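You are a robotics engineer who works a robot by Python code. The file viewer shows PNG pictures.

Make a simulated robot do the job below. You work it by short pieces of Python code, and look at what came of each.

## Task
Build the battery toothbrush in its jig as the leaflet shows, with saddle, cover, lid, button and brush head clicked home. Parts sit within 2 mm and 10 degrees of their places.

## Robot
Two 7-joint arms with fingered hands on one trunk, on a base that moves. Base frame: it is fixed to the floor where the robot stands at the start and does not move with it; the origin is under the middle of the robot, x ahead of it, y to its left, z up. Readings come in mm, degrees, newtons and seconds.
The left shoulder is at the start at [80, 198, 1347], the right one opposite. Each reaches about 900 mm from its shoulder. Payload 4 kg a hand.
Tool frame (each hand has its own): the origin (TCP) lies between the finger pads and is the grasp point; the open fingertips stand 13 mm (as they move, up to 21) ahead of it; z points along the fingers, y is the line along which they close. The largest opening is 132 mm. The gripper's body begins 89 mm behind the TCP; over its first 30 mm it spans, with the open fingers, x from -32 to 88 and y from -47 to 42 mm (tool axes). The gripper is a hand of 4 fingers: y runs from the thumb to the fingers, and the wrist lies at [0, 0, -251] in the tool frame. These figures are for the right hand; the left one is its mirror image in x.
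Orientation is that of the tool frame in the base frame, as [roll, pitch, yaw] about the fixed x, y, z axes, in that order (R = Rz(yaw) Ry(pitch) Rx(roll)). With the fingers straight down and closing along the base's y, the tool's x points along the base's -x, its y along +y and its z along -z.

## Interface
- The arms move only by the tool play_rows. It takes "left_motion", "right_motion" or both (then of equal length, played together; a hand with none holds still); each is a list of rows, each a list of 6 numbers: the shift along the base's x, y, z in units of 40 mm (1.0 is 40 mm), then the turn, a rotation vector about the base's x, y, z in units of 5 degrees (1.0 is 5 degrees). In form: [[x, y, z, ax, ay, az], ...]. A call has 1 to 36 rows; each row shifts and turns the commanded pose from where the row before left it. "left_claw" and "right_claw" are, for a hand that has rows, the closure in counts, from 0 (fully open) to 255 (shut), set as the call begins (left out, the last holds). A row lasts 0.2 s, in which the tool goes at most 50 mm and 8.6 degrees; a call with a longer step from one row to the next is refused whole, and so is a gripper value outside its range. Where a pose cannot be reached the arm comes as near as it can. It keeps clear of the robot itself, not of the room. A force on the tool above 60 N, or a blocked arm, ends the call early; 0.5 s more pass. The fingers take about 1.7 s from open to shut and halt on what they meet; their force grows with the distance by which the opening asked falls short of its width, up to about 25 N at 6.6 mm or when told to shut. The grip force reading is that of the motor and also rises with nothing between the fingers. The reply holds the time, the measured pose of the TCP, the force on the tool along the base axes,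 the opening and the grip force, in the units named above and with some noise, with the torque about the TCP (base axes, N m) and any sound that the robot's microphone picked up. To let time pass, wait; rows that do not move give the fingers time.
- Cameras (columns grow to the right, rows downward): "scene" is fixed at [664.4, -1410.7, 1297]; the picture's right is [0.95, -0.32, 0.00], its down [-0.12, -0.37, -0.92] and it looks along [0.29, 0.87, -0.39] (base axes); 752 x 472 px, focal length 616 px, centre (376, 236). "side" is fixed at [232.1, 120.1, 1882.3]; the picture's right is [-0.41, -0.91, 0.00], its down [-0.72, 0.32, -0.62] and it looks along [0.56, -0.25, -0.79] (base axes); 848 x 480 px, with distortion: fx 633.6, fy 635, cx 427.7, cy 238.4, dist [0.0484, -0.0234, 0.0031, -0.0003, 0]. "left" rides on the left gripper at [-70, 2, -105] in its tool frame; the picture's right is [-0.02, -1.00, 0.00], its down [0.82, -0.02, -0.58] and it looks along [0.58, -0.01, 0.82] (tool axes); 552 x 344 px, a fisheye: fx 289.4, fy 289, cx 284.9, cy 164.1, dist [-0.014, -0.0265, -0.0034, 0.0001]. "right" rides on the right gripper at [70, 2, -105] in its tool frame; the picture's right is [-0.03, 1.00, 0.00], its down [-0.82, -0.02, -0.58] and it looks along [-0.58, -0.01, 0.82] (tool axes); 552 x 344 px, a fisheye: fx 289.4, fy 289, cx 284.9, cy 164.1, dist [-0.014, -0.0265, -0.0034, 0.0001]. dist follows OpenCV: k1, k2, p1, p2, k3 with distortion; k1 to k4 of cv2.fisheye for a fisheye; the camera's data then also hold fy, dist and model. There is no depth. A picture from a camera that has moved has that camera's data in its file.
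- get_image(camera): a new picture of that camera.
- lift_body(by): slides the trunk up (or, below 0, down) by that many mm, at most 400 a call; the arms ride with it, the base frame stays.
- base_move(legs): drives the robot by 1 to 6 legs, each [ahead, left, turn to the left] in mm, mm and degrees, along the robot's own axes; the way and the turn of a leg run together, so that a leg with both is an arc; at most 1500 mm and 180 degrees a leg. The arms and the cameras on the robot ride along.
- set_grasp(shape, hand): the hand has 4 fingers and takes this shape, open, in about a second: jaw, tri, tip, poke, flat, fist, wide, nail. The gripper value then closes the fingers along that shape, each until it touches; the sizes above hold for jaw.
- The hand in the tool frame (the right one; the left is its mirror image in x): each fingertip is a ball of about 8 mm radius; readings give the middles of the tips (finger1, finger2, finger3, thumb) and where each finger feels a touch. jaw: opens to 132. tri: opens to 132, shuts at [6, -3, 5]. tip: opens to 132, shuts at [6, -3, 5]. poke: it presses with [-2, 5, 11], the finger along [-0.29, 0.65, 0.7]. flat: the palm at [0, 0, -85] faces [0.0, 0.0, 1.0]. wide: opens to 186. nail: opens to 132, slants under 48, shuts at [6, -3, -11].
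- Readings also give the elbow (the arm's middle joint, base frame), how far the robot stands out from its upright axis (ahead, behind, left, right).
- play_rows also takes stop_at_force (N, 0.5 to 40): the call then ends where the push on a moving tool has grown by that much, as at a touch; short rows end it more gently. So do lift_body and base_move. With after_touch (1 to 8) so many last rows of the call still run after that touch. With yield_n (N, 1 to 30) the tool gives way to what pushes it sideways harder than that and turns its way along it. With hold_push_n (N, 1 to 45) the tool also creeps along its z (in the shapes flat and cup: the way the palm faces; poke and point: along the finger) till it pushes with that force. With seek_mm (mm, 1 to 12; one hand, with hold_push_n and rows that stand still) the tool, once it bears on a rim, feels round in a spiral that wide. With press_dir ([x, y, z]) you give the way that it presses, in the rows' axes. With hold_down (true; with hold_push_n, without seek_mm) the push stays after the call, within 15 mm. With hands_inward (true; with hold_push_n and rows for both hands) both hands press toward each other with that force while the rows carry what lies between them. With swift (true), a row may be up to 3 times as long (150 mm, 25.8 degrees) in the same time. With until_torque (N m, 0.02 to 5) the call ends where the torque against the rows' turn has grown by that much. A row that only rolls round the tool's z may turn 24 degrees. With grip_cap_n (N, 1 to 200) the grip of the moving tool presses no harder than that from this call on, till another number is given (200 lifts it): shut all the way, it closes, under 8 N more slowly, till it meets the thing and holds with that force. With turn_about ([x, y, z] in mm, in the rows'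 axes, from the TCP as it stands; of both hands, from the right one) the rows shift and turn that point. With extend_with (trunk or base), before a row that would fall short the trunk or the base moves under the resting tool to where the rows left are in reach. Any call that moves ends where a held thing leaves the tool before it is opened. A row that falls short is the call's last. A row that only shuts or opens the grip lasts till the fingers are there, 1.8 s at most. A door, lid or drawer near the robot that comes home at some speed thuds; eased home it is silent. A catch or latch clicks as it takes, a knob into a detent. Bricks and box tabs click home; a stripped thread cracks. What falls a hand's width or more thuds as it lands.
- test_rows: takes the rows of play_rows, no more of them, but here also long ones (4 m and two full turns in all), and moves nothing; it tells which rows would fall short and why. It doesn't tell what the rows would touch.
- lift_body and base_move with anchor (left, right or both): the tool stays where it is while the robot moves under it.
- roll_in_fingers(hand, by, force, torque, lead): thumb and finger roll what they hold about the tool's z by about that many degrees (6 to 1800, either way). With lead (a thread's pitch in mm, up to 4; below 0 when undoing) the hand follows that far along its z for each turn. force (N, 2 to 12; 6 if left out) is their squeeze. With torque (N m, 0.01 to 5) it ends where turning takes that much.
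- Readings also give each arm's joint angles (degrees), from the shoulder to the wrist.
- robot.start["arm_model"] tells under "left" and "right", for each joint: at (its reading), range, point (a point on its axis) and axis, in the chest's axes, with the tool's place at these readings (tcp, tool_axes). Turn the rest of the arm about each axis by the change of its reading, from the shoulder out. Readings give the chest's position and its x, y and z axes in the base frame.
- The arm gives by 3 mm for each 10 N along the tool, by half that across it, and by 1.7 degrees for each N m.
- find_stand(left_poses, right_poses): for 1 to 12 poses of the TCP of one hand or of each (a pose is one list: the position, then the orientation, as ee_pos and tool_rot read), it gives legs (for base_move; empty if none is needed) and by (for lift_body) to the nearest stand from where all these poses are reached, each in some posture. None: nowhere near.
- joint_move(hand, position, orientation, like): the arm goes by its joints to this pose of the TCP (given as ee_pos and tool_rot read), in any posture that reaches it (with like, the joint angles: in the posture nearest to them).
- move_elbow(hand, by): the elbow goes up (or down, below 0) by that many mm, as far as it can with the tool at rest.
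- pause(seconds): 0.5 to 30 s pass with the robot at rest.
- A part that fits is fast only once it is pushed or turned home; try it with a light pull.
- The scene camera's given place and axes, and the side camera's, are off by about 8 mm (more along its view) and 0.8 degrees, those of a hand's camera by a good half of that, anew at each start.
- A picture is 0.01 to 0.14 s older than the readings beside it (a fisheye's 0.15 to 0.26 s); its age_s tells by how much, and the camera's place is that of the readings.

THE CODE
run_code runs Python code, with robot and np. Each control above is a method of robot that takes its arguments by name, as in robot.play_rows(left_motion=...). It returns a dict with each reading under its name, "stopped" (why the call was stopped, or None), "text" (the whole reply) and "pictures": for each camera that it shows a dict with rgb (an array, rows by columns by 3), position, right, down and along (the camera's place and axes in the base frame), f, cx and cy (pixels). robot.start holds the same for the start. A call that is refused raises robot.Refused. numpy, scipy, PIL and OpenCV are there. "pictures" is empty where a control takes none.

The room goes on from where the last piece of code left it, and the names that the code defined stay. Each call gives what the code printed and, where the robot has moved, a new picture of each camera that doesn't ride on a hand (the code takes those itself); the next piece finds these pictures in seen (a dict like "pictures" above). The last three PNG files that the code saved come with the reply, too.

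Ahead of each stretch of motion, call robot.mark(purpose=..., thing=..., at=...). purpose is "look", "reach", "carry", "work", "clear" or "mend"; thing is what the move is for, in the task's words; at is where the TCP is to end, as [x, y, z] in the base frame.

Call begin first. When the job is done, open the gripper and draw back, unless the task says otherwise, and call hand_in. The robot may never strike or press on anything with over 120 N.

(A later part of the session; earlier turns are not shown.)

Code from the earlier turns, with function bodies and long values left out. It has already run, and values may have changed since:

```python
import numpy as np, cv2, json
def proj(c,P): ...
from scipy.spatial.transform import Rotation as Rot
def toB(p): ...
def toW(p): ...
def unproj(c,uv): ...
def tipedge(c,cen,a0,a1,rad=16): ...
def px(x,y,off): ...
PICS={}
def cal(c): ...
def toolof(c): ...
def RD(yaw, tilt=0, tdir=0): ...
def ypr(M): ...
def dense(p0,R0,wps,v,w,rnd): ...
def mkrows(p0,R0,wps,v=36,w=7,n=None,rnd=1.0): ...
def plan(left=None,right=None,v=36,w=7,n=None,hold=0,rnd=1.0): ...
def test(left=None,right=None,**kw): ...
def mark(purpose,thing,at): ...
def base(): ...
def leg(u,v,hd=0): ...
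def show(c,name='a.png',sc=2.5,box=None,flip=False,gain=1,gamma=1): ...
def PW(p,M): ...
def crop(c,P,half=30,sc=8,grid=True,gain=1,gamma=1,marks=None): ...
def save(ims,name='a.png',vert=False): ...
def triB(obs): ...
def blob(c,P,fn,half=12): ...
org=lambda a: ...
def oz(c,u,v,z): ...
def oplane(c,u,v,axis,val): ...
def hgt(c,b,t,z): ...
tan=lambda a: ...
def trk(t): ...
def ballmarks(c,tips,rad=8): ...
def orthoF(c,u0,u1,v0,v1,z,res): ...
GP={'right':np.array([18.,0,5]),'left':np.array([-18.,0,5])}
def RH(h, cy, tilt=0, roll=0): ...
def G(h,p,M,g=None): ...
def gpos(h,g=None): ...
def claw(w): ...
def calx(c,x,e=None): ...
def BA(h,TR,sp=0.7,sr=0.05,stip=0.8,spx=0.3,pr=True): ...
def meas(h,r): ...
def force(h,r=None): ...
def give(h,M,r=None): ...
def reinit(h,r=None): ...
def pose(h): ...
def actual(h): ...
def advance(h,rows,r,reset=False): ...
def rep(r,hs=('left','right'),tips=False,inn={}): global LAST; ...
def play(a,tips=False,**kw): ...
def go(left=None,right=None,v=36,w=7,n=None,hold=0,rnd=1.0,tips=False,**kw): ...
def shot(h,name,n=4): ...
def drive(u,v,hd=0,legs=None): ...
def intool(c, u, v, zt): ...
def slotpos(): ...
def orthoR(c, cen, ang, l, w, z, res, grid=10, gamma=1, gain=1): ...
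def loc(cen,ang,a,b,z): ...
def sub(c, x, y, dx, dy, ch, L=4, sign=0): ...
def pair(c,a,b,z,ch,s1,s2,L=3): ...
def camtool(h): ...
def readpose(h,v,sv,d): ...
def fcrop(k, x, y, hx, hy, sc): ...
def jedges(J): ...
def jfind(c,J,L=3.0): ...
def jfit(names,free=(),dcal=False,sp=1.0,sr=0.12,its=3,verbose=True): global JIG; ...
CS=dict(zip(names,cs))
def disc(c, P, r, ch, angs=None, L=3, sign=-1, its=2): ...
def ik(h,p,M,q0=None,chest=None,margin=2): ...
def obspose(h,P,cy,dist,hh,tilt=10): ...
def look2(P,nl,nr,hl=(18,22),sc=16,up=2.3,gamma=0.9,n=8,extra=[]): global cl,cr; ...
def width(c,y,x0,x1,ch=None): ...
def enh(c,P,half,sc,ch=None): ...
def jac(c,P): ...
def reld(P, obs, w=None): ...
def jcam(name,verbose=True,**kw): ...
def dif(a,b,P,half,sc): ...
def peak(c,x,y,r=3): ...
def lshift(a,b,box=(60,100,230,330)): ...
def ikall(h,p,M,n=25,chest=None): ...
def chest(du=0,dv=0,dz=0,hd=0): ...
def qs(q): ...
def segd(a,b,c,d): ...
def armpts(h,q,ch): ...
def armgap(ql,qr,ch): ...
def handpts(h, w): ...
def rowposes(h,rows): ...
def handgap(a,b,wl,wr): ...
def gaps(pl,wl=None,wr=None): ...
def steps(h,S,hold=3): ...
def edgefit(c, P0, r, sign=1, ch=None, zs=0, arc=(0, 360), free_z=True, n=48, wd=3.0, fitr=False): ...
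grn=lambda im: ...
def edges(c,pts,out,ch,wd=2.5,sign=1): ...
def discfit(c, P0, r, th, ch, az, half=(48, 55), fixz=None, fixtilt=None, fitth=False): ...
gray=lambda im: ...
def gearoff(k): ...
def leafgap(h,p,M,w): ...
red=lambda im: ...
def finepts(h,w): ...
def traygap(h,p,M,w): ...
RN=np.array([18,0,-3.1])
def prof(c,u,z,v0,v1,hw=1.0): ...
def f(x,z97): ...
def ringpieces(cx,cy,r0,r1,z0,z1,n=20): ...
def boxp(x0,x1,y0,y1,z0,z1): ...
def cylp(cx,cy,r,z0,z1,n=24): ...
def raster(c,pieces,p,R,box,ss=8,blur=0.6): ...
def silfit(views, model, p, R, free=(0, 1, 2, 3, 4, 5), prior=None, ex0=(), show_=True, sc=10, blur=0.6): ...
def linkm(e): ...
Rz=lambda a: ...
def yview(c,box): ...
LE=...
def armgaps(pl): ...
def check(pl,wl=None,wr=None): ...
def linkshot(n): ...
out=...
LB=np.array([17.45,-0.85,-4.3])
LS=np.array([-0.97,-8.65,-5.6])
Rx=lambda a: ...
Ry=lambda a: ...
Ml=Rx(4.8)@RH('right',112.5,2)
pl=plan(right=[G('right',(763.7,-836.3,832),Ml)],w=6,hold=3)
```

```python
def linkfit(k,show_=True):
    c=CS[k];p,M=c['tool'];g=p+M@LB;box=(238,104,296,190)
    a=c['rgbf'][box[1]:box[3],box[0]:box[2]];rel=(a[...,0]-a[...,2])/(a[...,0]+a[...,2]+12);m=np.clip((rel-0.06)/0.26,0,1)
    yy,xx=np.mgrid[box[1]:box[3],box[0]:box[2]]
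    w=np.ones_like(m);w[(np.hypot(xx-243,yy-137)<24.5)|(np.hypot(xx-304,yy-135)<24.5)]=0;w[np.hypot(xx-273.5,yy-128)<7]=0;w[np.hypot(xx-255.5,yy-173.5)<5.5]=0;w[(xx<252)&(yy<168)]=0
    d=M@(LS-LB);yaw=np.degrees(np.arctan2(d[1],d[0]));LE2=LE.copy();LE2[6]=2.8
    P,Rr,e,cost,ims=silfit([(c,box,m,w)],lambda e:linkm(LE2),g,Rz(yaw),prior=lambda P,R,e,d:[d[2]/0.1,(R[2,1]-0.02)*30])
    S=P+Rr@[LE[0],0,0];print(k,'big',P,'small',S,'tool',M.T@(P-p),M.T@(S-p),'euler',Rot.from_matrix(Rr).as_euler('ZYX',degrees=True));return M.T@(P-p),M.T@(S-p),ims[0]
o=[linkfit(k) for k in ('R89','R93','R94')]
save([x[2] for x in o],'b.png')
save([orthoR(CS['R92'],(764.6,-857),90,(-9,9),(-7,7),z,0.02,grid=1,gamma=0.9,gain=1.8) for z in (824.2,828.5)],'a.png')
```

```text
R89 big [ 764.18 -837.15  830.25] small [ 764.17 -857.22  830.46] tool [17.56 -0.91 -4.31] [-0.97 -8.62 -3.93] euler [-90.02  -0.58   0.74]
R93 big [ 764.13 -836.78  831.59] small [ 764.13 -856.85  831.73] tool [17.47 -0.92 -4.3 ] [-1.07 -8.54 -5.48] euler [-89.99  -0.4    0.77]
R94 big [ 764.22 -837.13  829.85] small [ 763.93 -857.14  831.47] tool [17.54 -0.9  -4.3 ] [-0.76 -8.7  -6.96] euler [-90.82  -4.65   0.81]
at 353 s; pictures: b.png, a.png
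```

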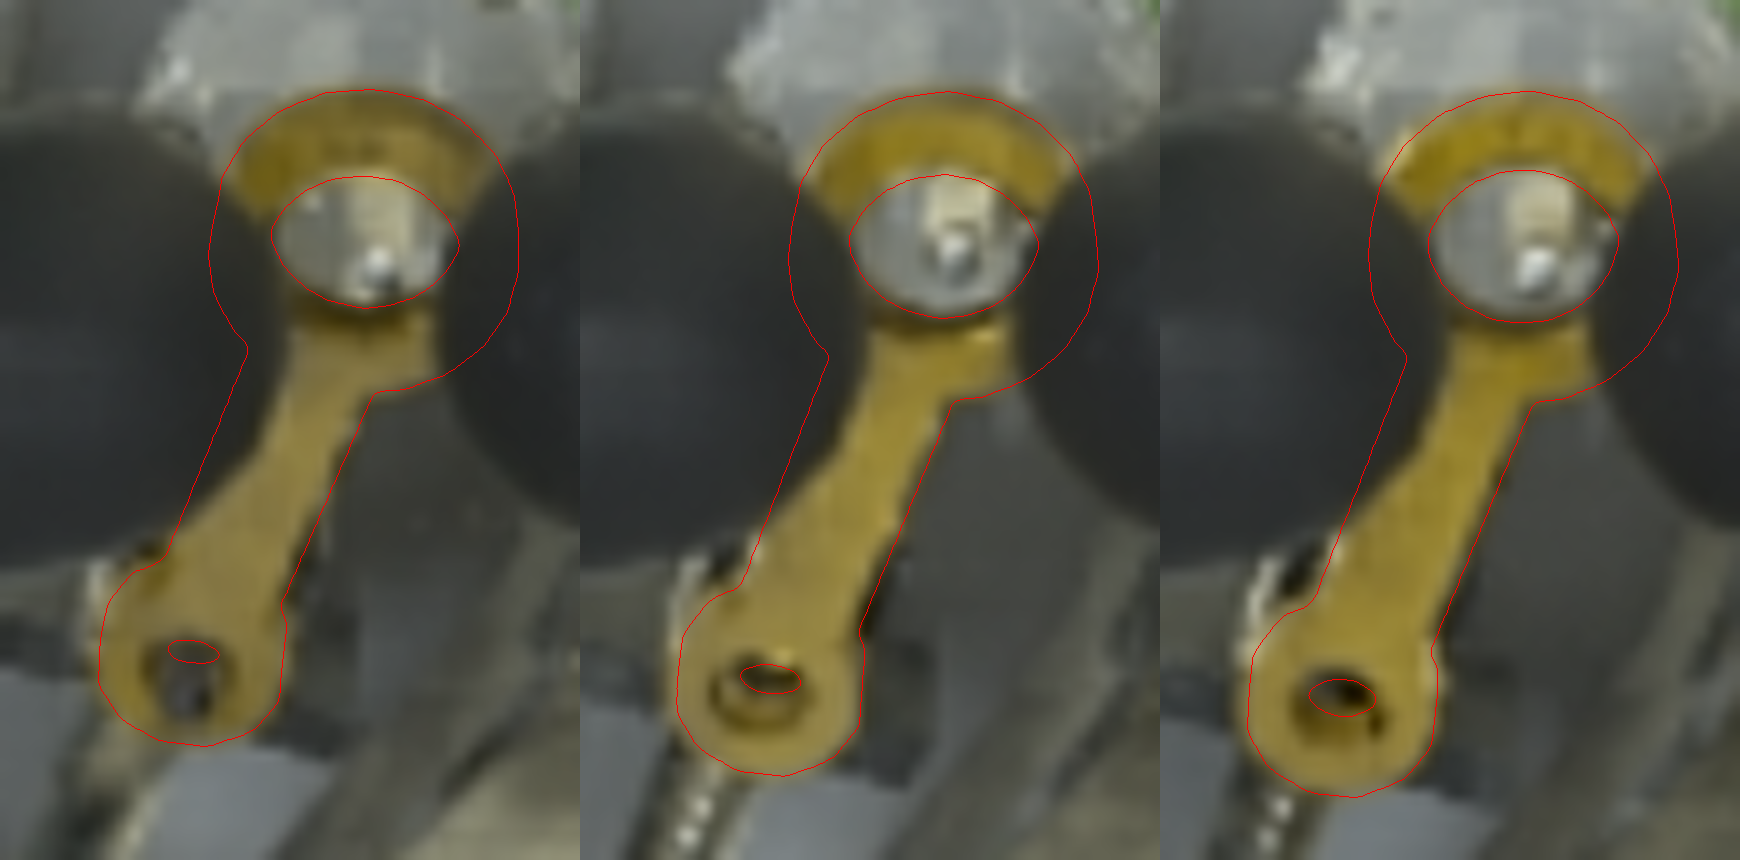

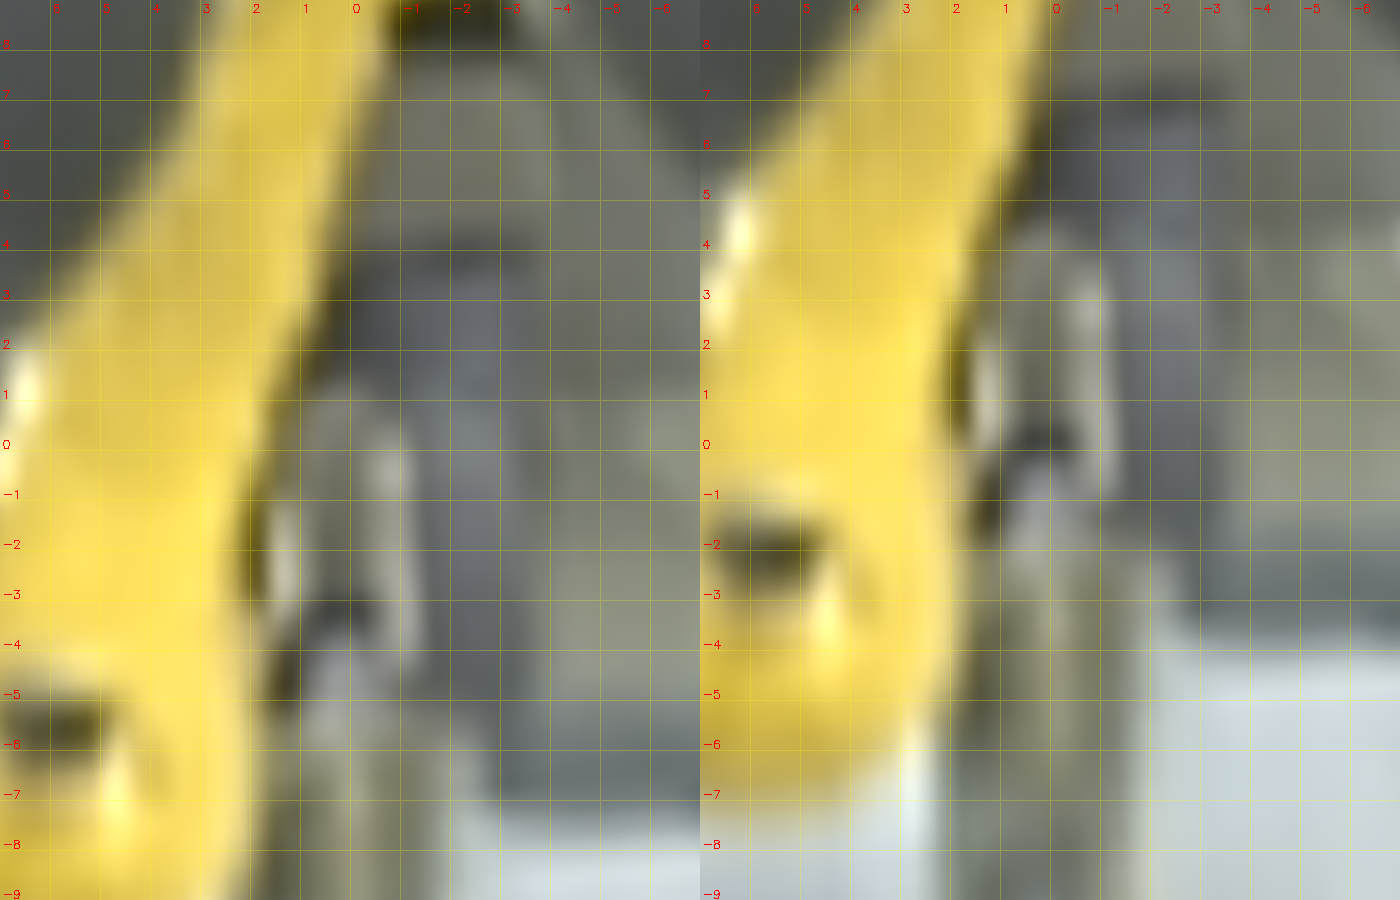

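```python
LB=np.array([17.54,-0.9,-4.3]);LS=np.array([-0.76,-8.7,-6.96]);GP['right']=LB
p,M=pose('right');g=p+M@LB
Ml=Rz(0.5)@Rx(2.6)@M;print(Ml@(LS-LB))
go(right=[G('right',g+[0.1,0,1.0],Rx(0.6)@M),G('right',g+[0.4,0.15,1.5],Ml)],v=1.2,w=2,hold=3)
cr=linkshot('R95');_=linkfit('R95')
```

```text
[ -0.1  -20.06   0.71]
t 354.0 stopped None []
  right G [ 763.96 -836.45  831.53] ypr [112.9   0.7   5.5] inn [-1.5, -0.1, -1.0] F [-0.2  0.1  0.1] T [-0.01  0.    0.01] w 2.1 g 5.9 q [-17 -15  31 100 124 150 114] touch [[17.8, 4.5, -2.7], None, None, [18.3, -5.7, -2.6]]
R95 n 12 rms 0.21 dp [-0.16 -0.24 -0.71] dr [ 0.08 -0.01 -0.02]
big [ 763.8  -836.56  830.77] small [ 763.68 -856.62  831.47] [112.91   0.66   5.63]
crop origin 242 108 scale 11
R95 big [ 763.71 -836.56  830.79] small [ 763.64 -856.6   831.92] tool [17.57 -0.99 -4.32] [-0.69 -8.71 -7.41] euler [-90.21  -3.22   0.56]
at 354 s; pictures: scene, side, a.png
```

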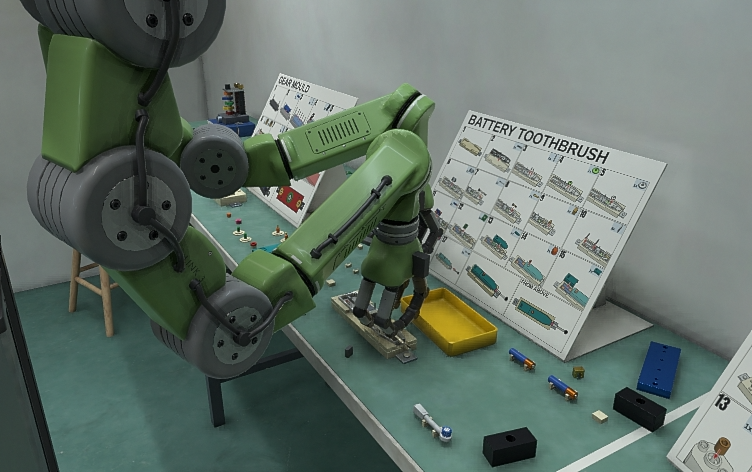

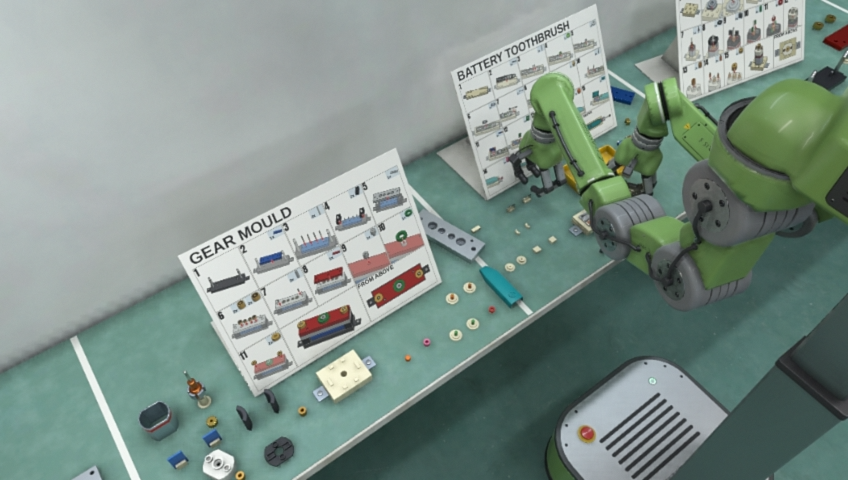

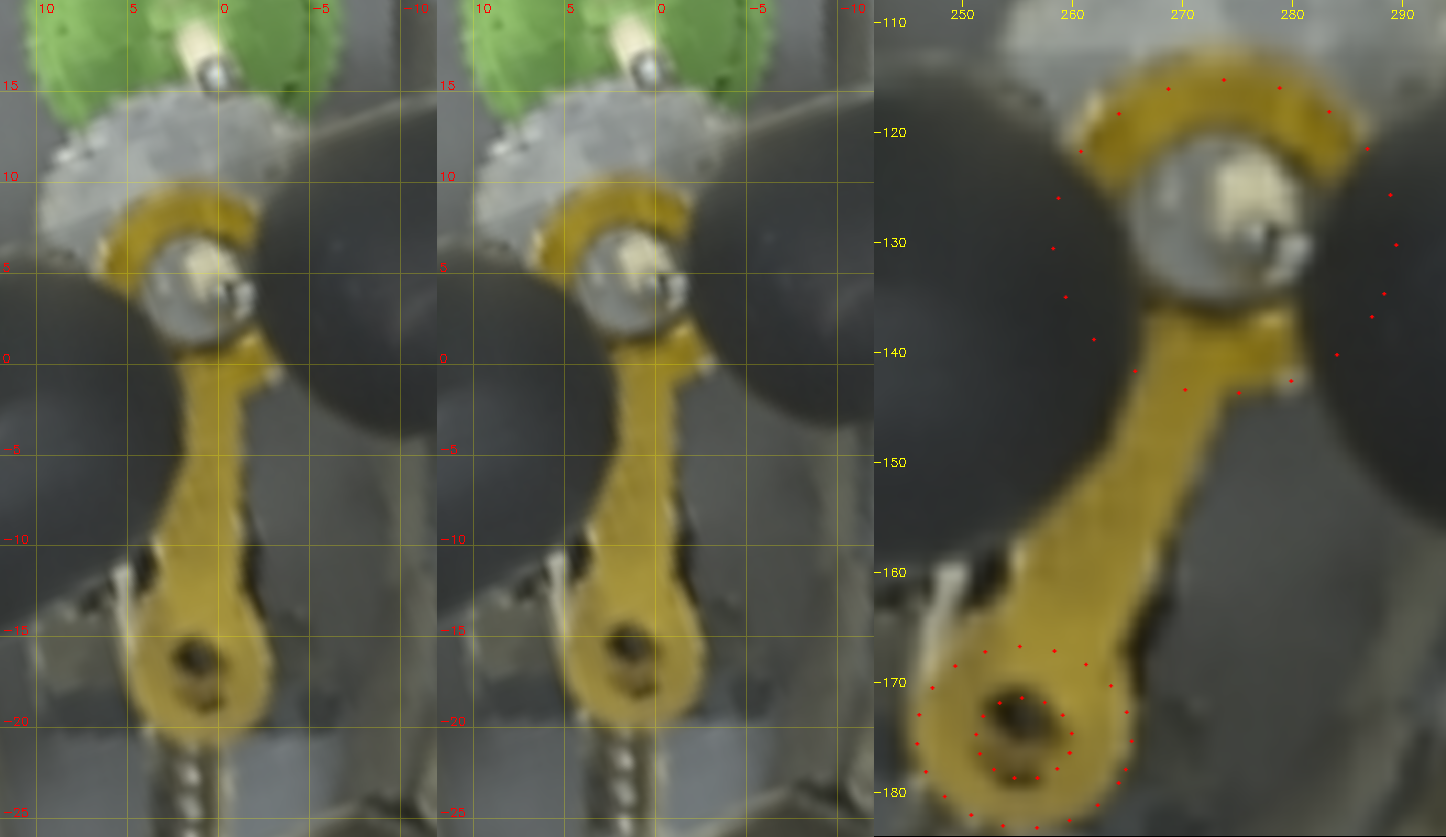

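```python
LB=np.array([17.56,-0.95,-4.3]);LS=np.array([-0.72,-8.7,-7.3]);GP['right']=LB
play(steps('right',[[0.85,-0.35,0.2]],3))
cr=linkshot('R96');_=linkfit('R96')
```

```text
t 354.9 stopped None []
  right G [ 764.65 -836.71  831.66] ypr [112.9   0.7   5.5] inn [-0.7, 0.5, -0.4] F [-0.   0.1  0.2] T [0.   0.   0.01] w 2.1 g 5.3 q [-16 -15  31 100 123 150 114] touch [[17.9, 5.1, -3.3], None, None, [17.9, -5.9, -3.0]]
R96 n 13 rms 0.2 dp [ 0.19 -0.1  -0.7 ] dr [-0.01  0.02  0.  ]
big [ 764.82 -836.83  830.96] small [ 764.73 -856.88  832.03] [112.9    0.68   5.52]
crop origin 242 108 scale 11
R96 big [ 764.88 -836.87  830.97] small [ 764.62 -856.93  831.5 ] tool [17.5  -0.91 -4.32] [-0.77 -8.85 -6.77] euler [-90.76  -1.5    0.6 ]
at 355 s; pictures: scene, side, a.png
```

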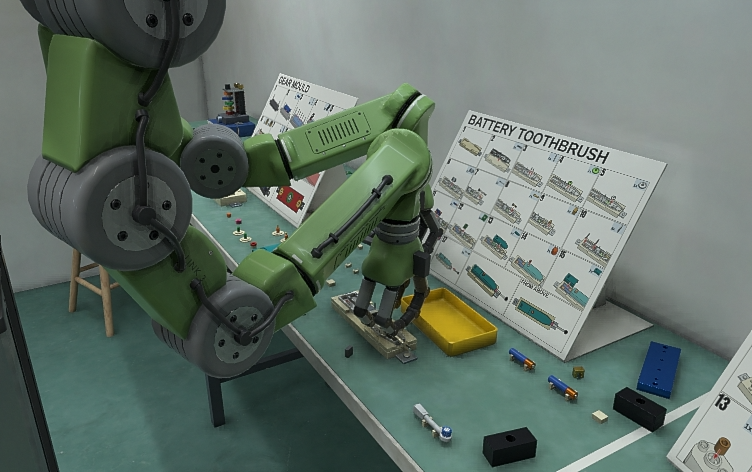

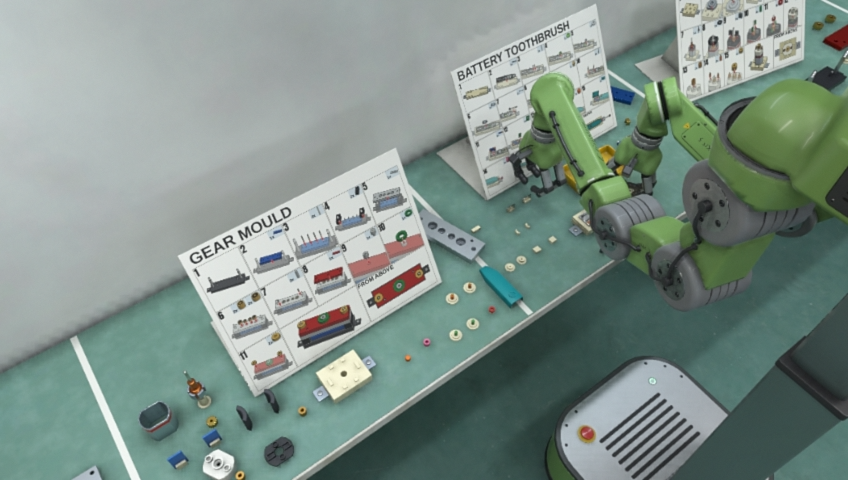

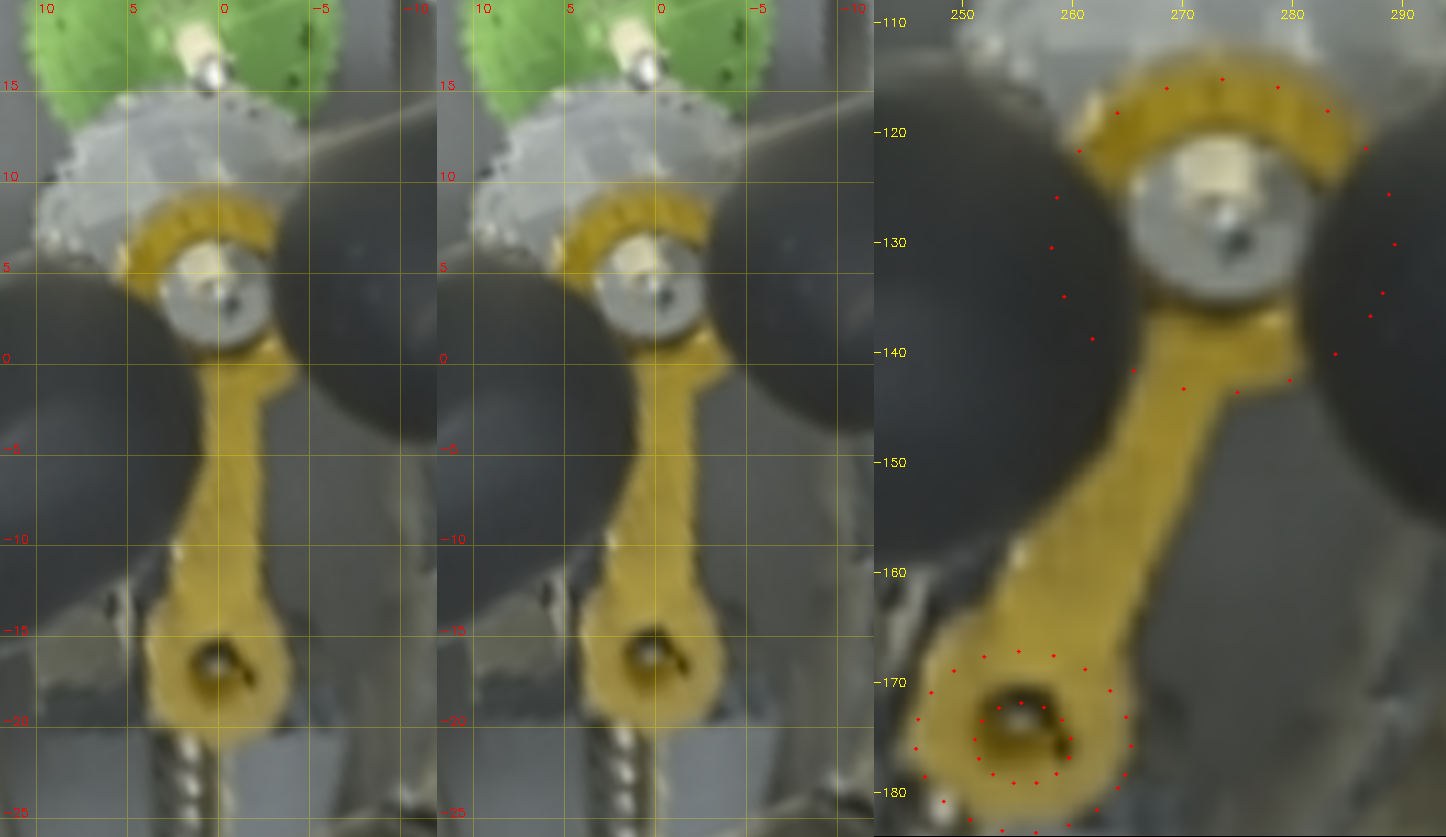

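```python
LS=np.array([-0.77,-8.8,-6.8])
play(steps('right',[[-0.1,0,-0.7],[0,0,-0.6]],3))
cr=linkshot('R97');_=linkfit('R97')
```

```text
t 356.0 stopped None []
  right G [ 764.53 -836.66  830.59] ypr [112.9   0.7   5.5] inn [-0.2, 0.3, 1.6] F [ 0.6 -0.1 -0.3] T [-0.03 -0.03  0.  ] w 2.1 g 5.4 q [-16 -15  31 100 124 150 114] touch [[18.4, 4.7, -3.0], None, None, [18.1, -5.5, -2.9]]
R97 n 12 rms 0.46 dp [ 0.34 -0.1  -0.43] dr [ 0.01 -0.04 -0.06]
big [ 764.89 -836.75  830.16] small [ 764.71 -856.83  830.72] [112.84   0.76   5.54]
crop origin 242 108 scale 11
R97 big [ 764.91 -836.77  830.17] small [ 764.66 -856.83  830.83] tool [17.54 -0.94 -4.31] [-0.73 -8.84 -6.91] euler [-90.73  -1.88   1.08]
at 356 s; pictures: scene, side, a.png
```

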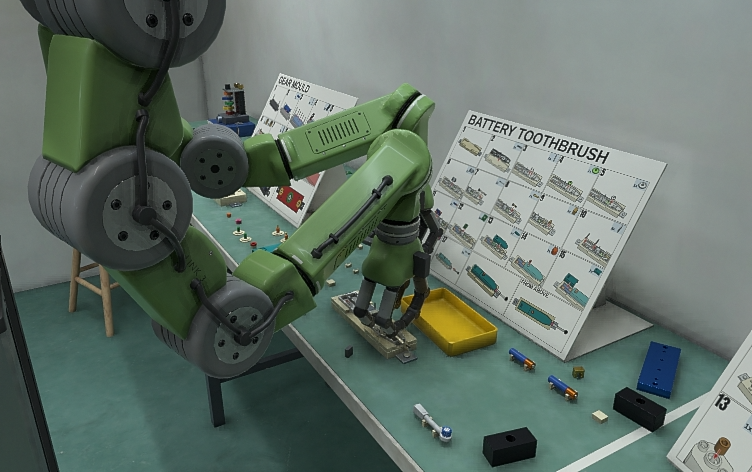

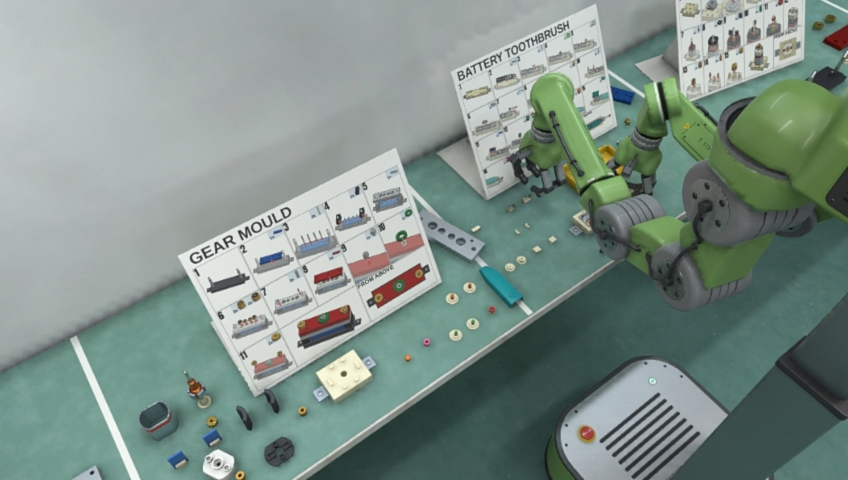

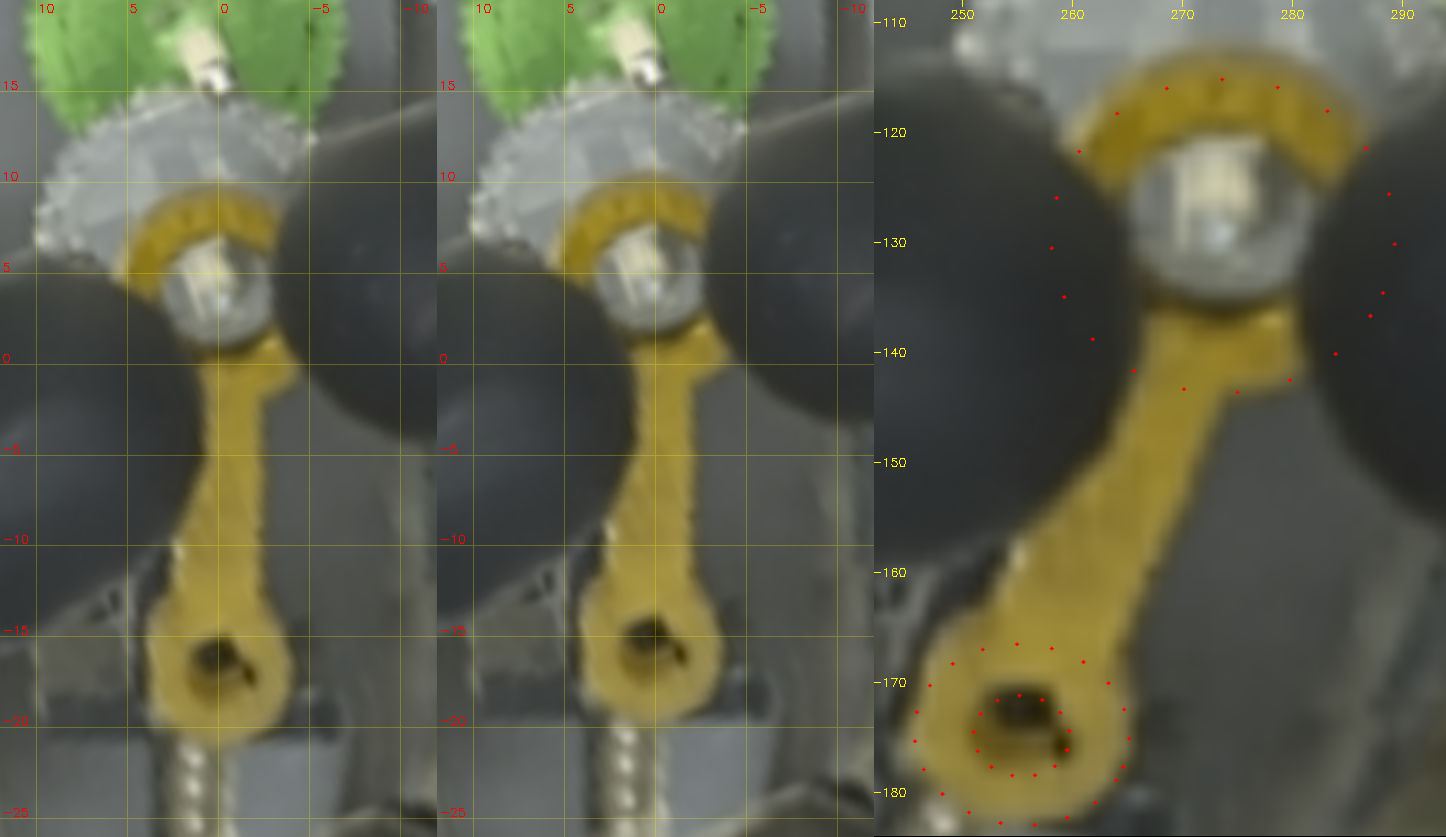

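```python
play(steps('right',[[-0.3,0.4,-0.4],[0,0,-0.7],[0,0,-0.7]],3))
cr=linkshot('R98');_=linkfit('R98')
```

```text
t 357.3 stopped None []
  right G [ 764.21 -836.38  828.65] ypr [112.9   0.7   5.5] inn [-0.2, -0.8, -0.9] F [ 0.1 -0.4  0.1] T [ 0.03 -0.01 -0.02] w 2.1 g 5.6 q [-16 -15  30 100 124 149 115] touch [[18.3, 3.7, -2.9], None, None, [18.0, -6.6, -2.8]]
R98 n 14 rms 0.33 dp [ 0.88  0.13 -0.45] dr [ 0.01 -0.06 -0.06]
big [ 765.16 -836.24  828.2 ] small [ 764.97 -856.32  828.77] [112.83   0.8    5.53]
crop origin 242 108 scale 11
R98 big [ 765.17 -836.21  828.2 ] small [ 764.91 -856.25  829.29] tool [17.58 -0.93 -4.3 ] [-0.63 -8.81 -7.31] euler [-90.77  -3.1    0.86]
at 357 s; pictures: scene, side, a.png
```

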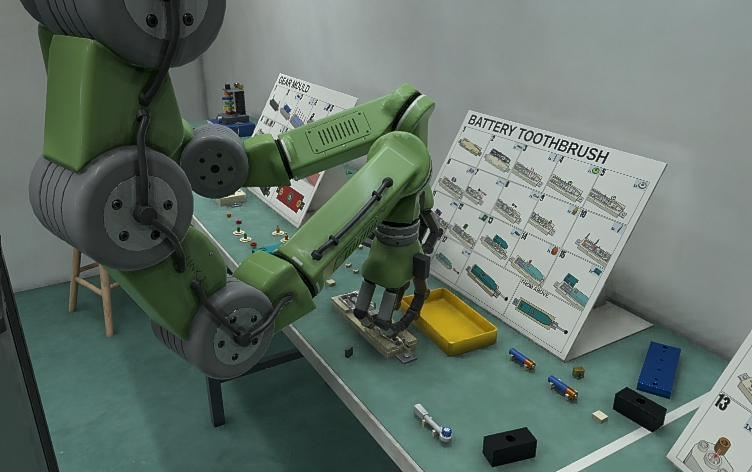

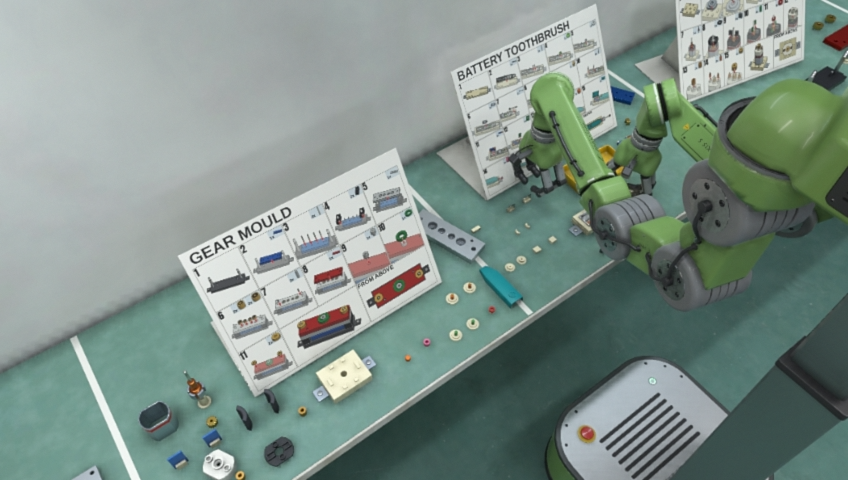

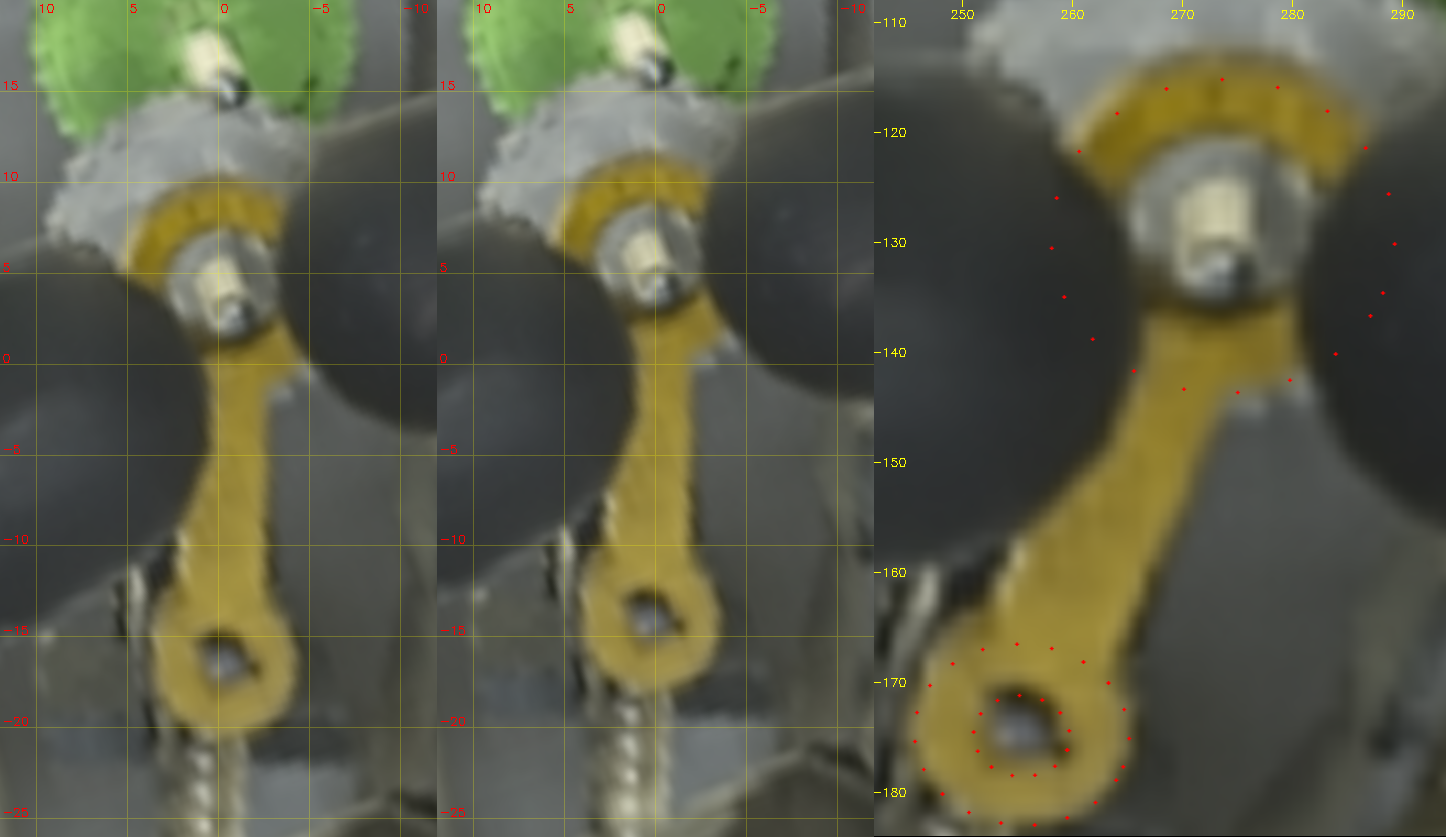

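```python
play(steps('right',[[-0.1,0,-0.6]],1))
mark('clear','link',(764,-845,856))
play(steps('right',[],1),right_claw=claw(11))
GP['right']=RN
g=gpos('right');M=pose('right')[1]
go(right=[G('right',g+[0,0,10],M),G('right',g+[0,-8,24],RH('right',118,0))],v=9,hold=3,right_claw=claw(16))
shot('right','R99',6);c=jcam('R99')
save([cv2.resize(c['rgb'],None,fx=2.6,fy=2.6,interpolation=cv2.INTER_CUBIC)],'b.png')
save([orthoR(c,(764.6,-850),90,(-45,30),(-16,16),z,0.08,grid=5,gamma=0.9) for z in (822,826.6,829)],'a.png')
```

```text
t 357.8 stopped None []
  right G [ 764.09 -836.47  828.  ] ypr [112.9   0.7   5.5] inn [-0.1, -0.7, -0.3] F [ 0.1  0.6 -0.3] T [ 0.01  0.02 -0.05] w 2.1 g 6.3 q [-16 -15  30 100 124 149 115] touch [[18.4, 4.1, -3.2], None, None, [18.0, -6.6, -3.1]]
t 359.1 stopped None []
  right G [ 764.09 -836.47  828.  ] ypr [112.9   0.7   5.5] inn [-0.1, -0.6, -0.3] F [ 0.1 -0.  -0.2] T [0.01 0.01 0.  ] w 9.7 g 0.0 q [-16 -15  30 100 124 149 115] touch None
t 361.0 stopped None []
  right G [ 764.79 -843.59  851.1 ] ypr [118.   0.   0.] inn [-0.1, 0.0, 1.3] F [-0.3 -0.1 -0.3] T [ 0.01  0.01 -0.02] w 15.1 g 0.1 q [-19 -20  45  91 112 157 103] touch None
R99 n 32 rms 0.19 dp [ 0.98 -0.16  0.44] dr [ 0.08 -0.04 -0.01]
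at 361 s; pictures: scene, side, b.png, a.png
```

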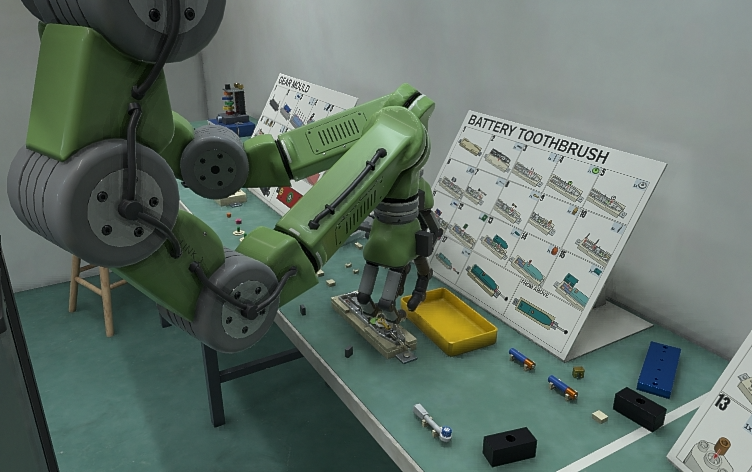

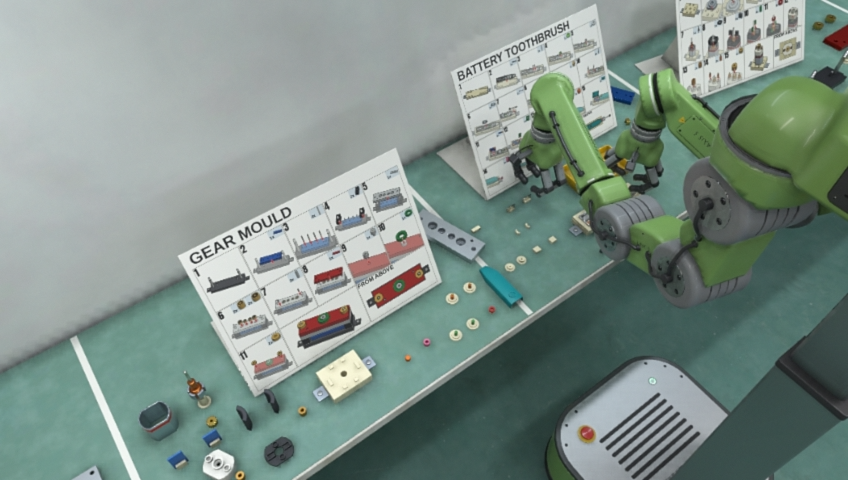

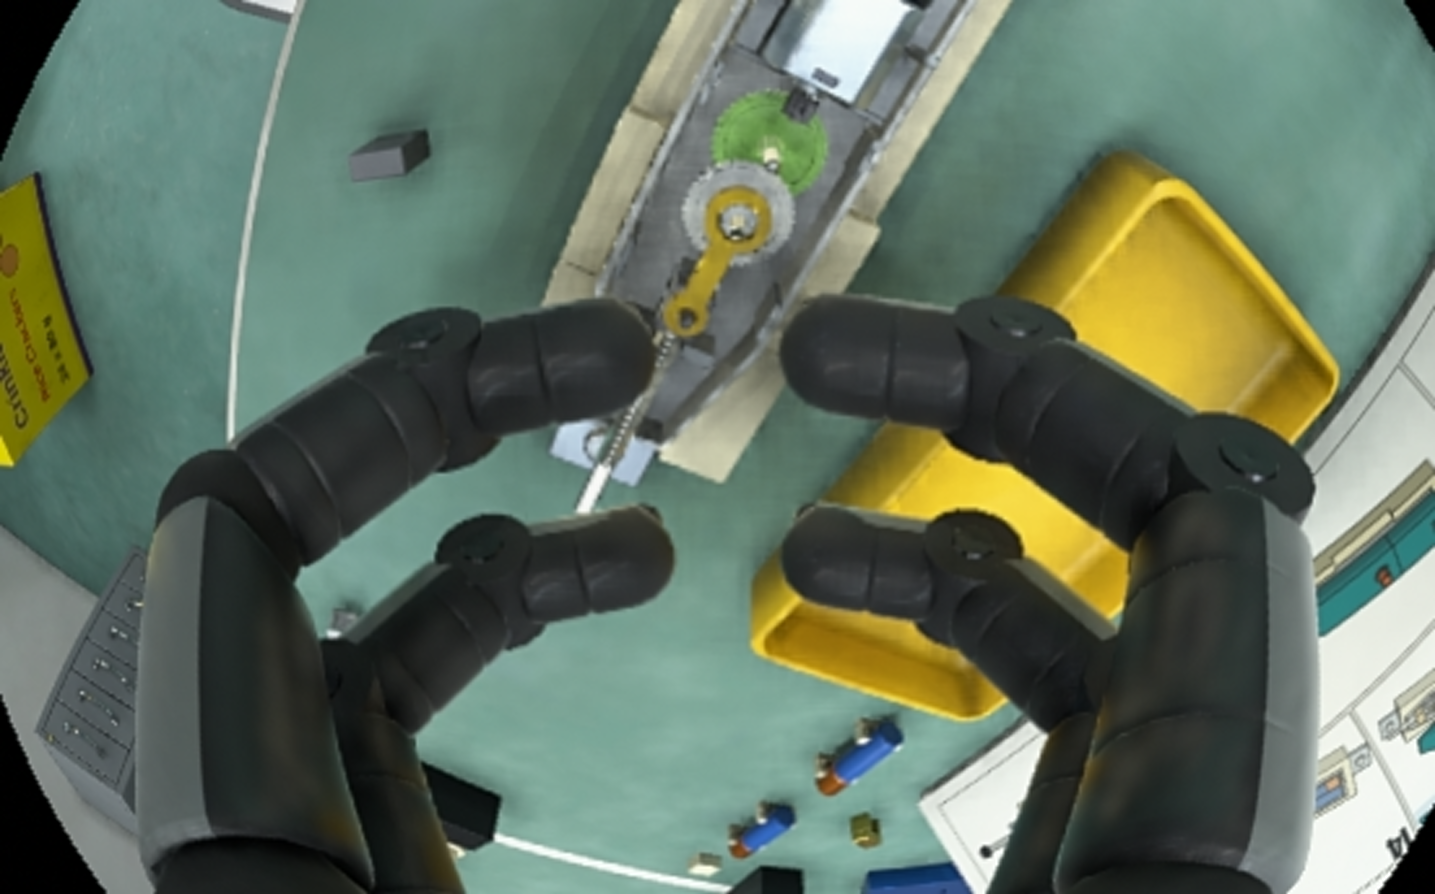

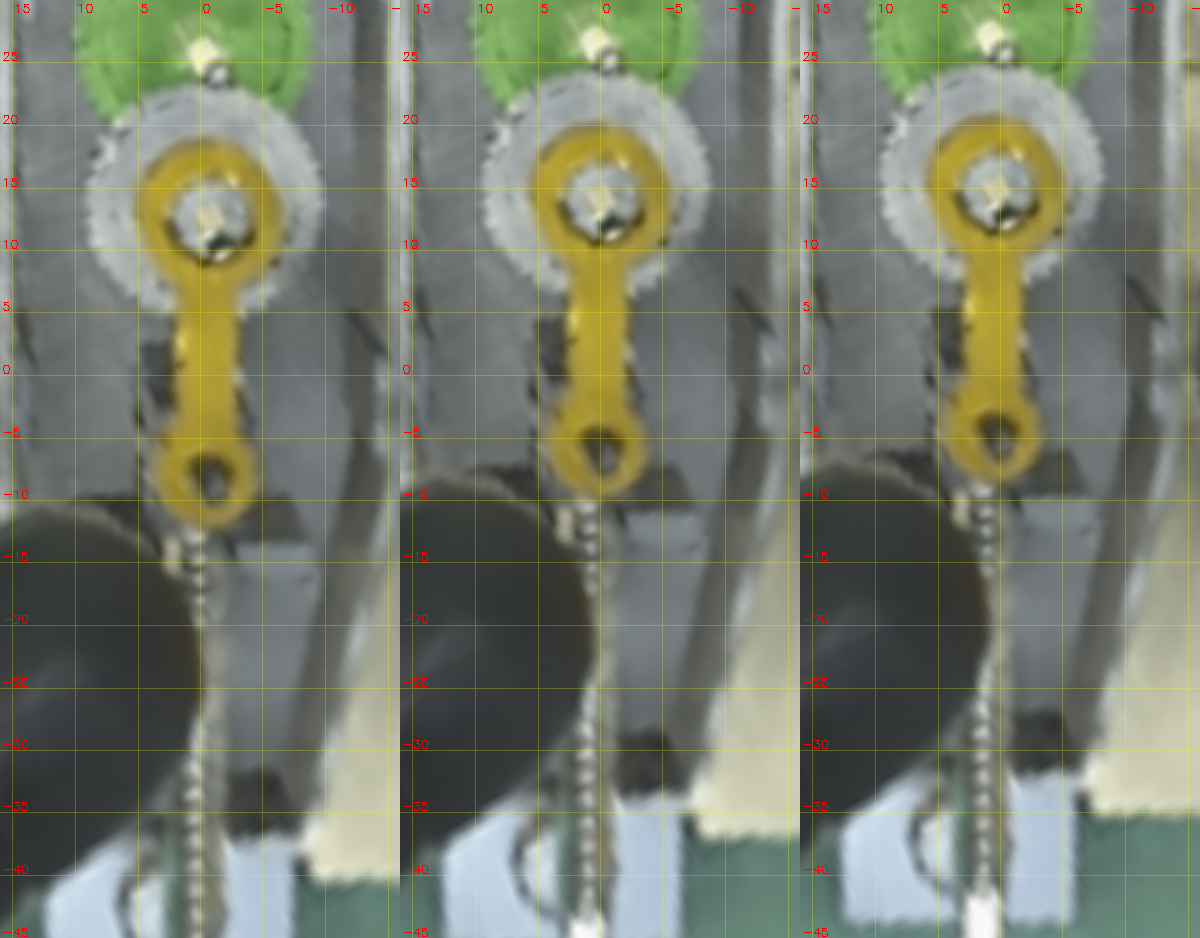

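```python
ims=[];L_=[]
for k in PICS:
    c=cal(PICS[k]);P=np.array([941,-1062,805.]);d=np.linalg.norm(toB(c['position'])-P);q=proj(c,toW(P))[0]
    if d<260 and 15<q[0]<537 and 15<q[1]<329 and np.dot(toW(P)-c['position'],c['along'])>0: L_.append((round(d),k,q.round(0).tolist(),toB(c['position']).round(0).tolist()))
print(sorted(L_)[:20])
save([crop(cal(PICS[k]),(941,-1062,805),(18,18),14,gamma=0.8) for k in ('RF1','R85','R80') ],'a.png')
c=PICS['RF2']
save([np.rot90(crop(c,(385,130),(45,32),12,grid=False),2).copy(),np.rot90(crop(c,(323,190),(22,32),12,grid=False),2).copy()],'b.png')
c=PICS['LF1']
save([np.rot90(crop(c,(190,178),(45,28),16,grid=False),2).copy()],'c.png')
```

```text
[(187, 'R82', [67.0, 216.0], [774.0, -1049.0, 890.0]), (189, 'R81', [68.0, 212.0], [775.0, -1048.0, 894.0]), (193, 'R80', [73.0, 197.0], [777.0, -1047.0, 905.0]), (193, 'R83', [74.0, 205.0], [774.0, -1049.0, 899.0]), (211, 'RF1', [105.0, 44.0], [850.0, -940.0, 952.0]), (228, 'R84', [154.0, 196.0], [770.0, -1098.0, 953.0]), (228, 'R85', [154.0, 196.0], [770.0, -1098.0, 953.0])]
crop origin 87 26 scale 14
crop origin 136 178 scale 14
crop origin 55 179 scale 14
crop origin 340 98 scale 12
crop origin 301 158 scale 12
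crop origin 145 150 scale 16
at 361 s; pictures: a.png, b.png, c.png
```

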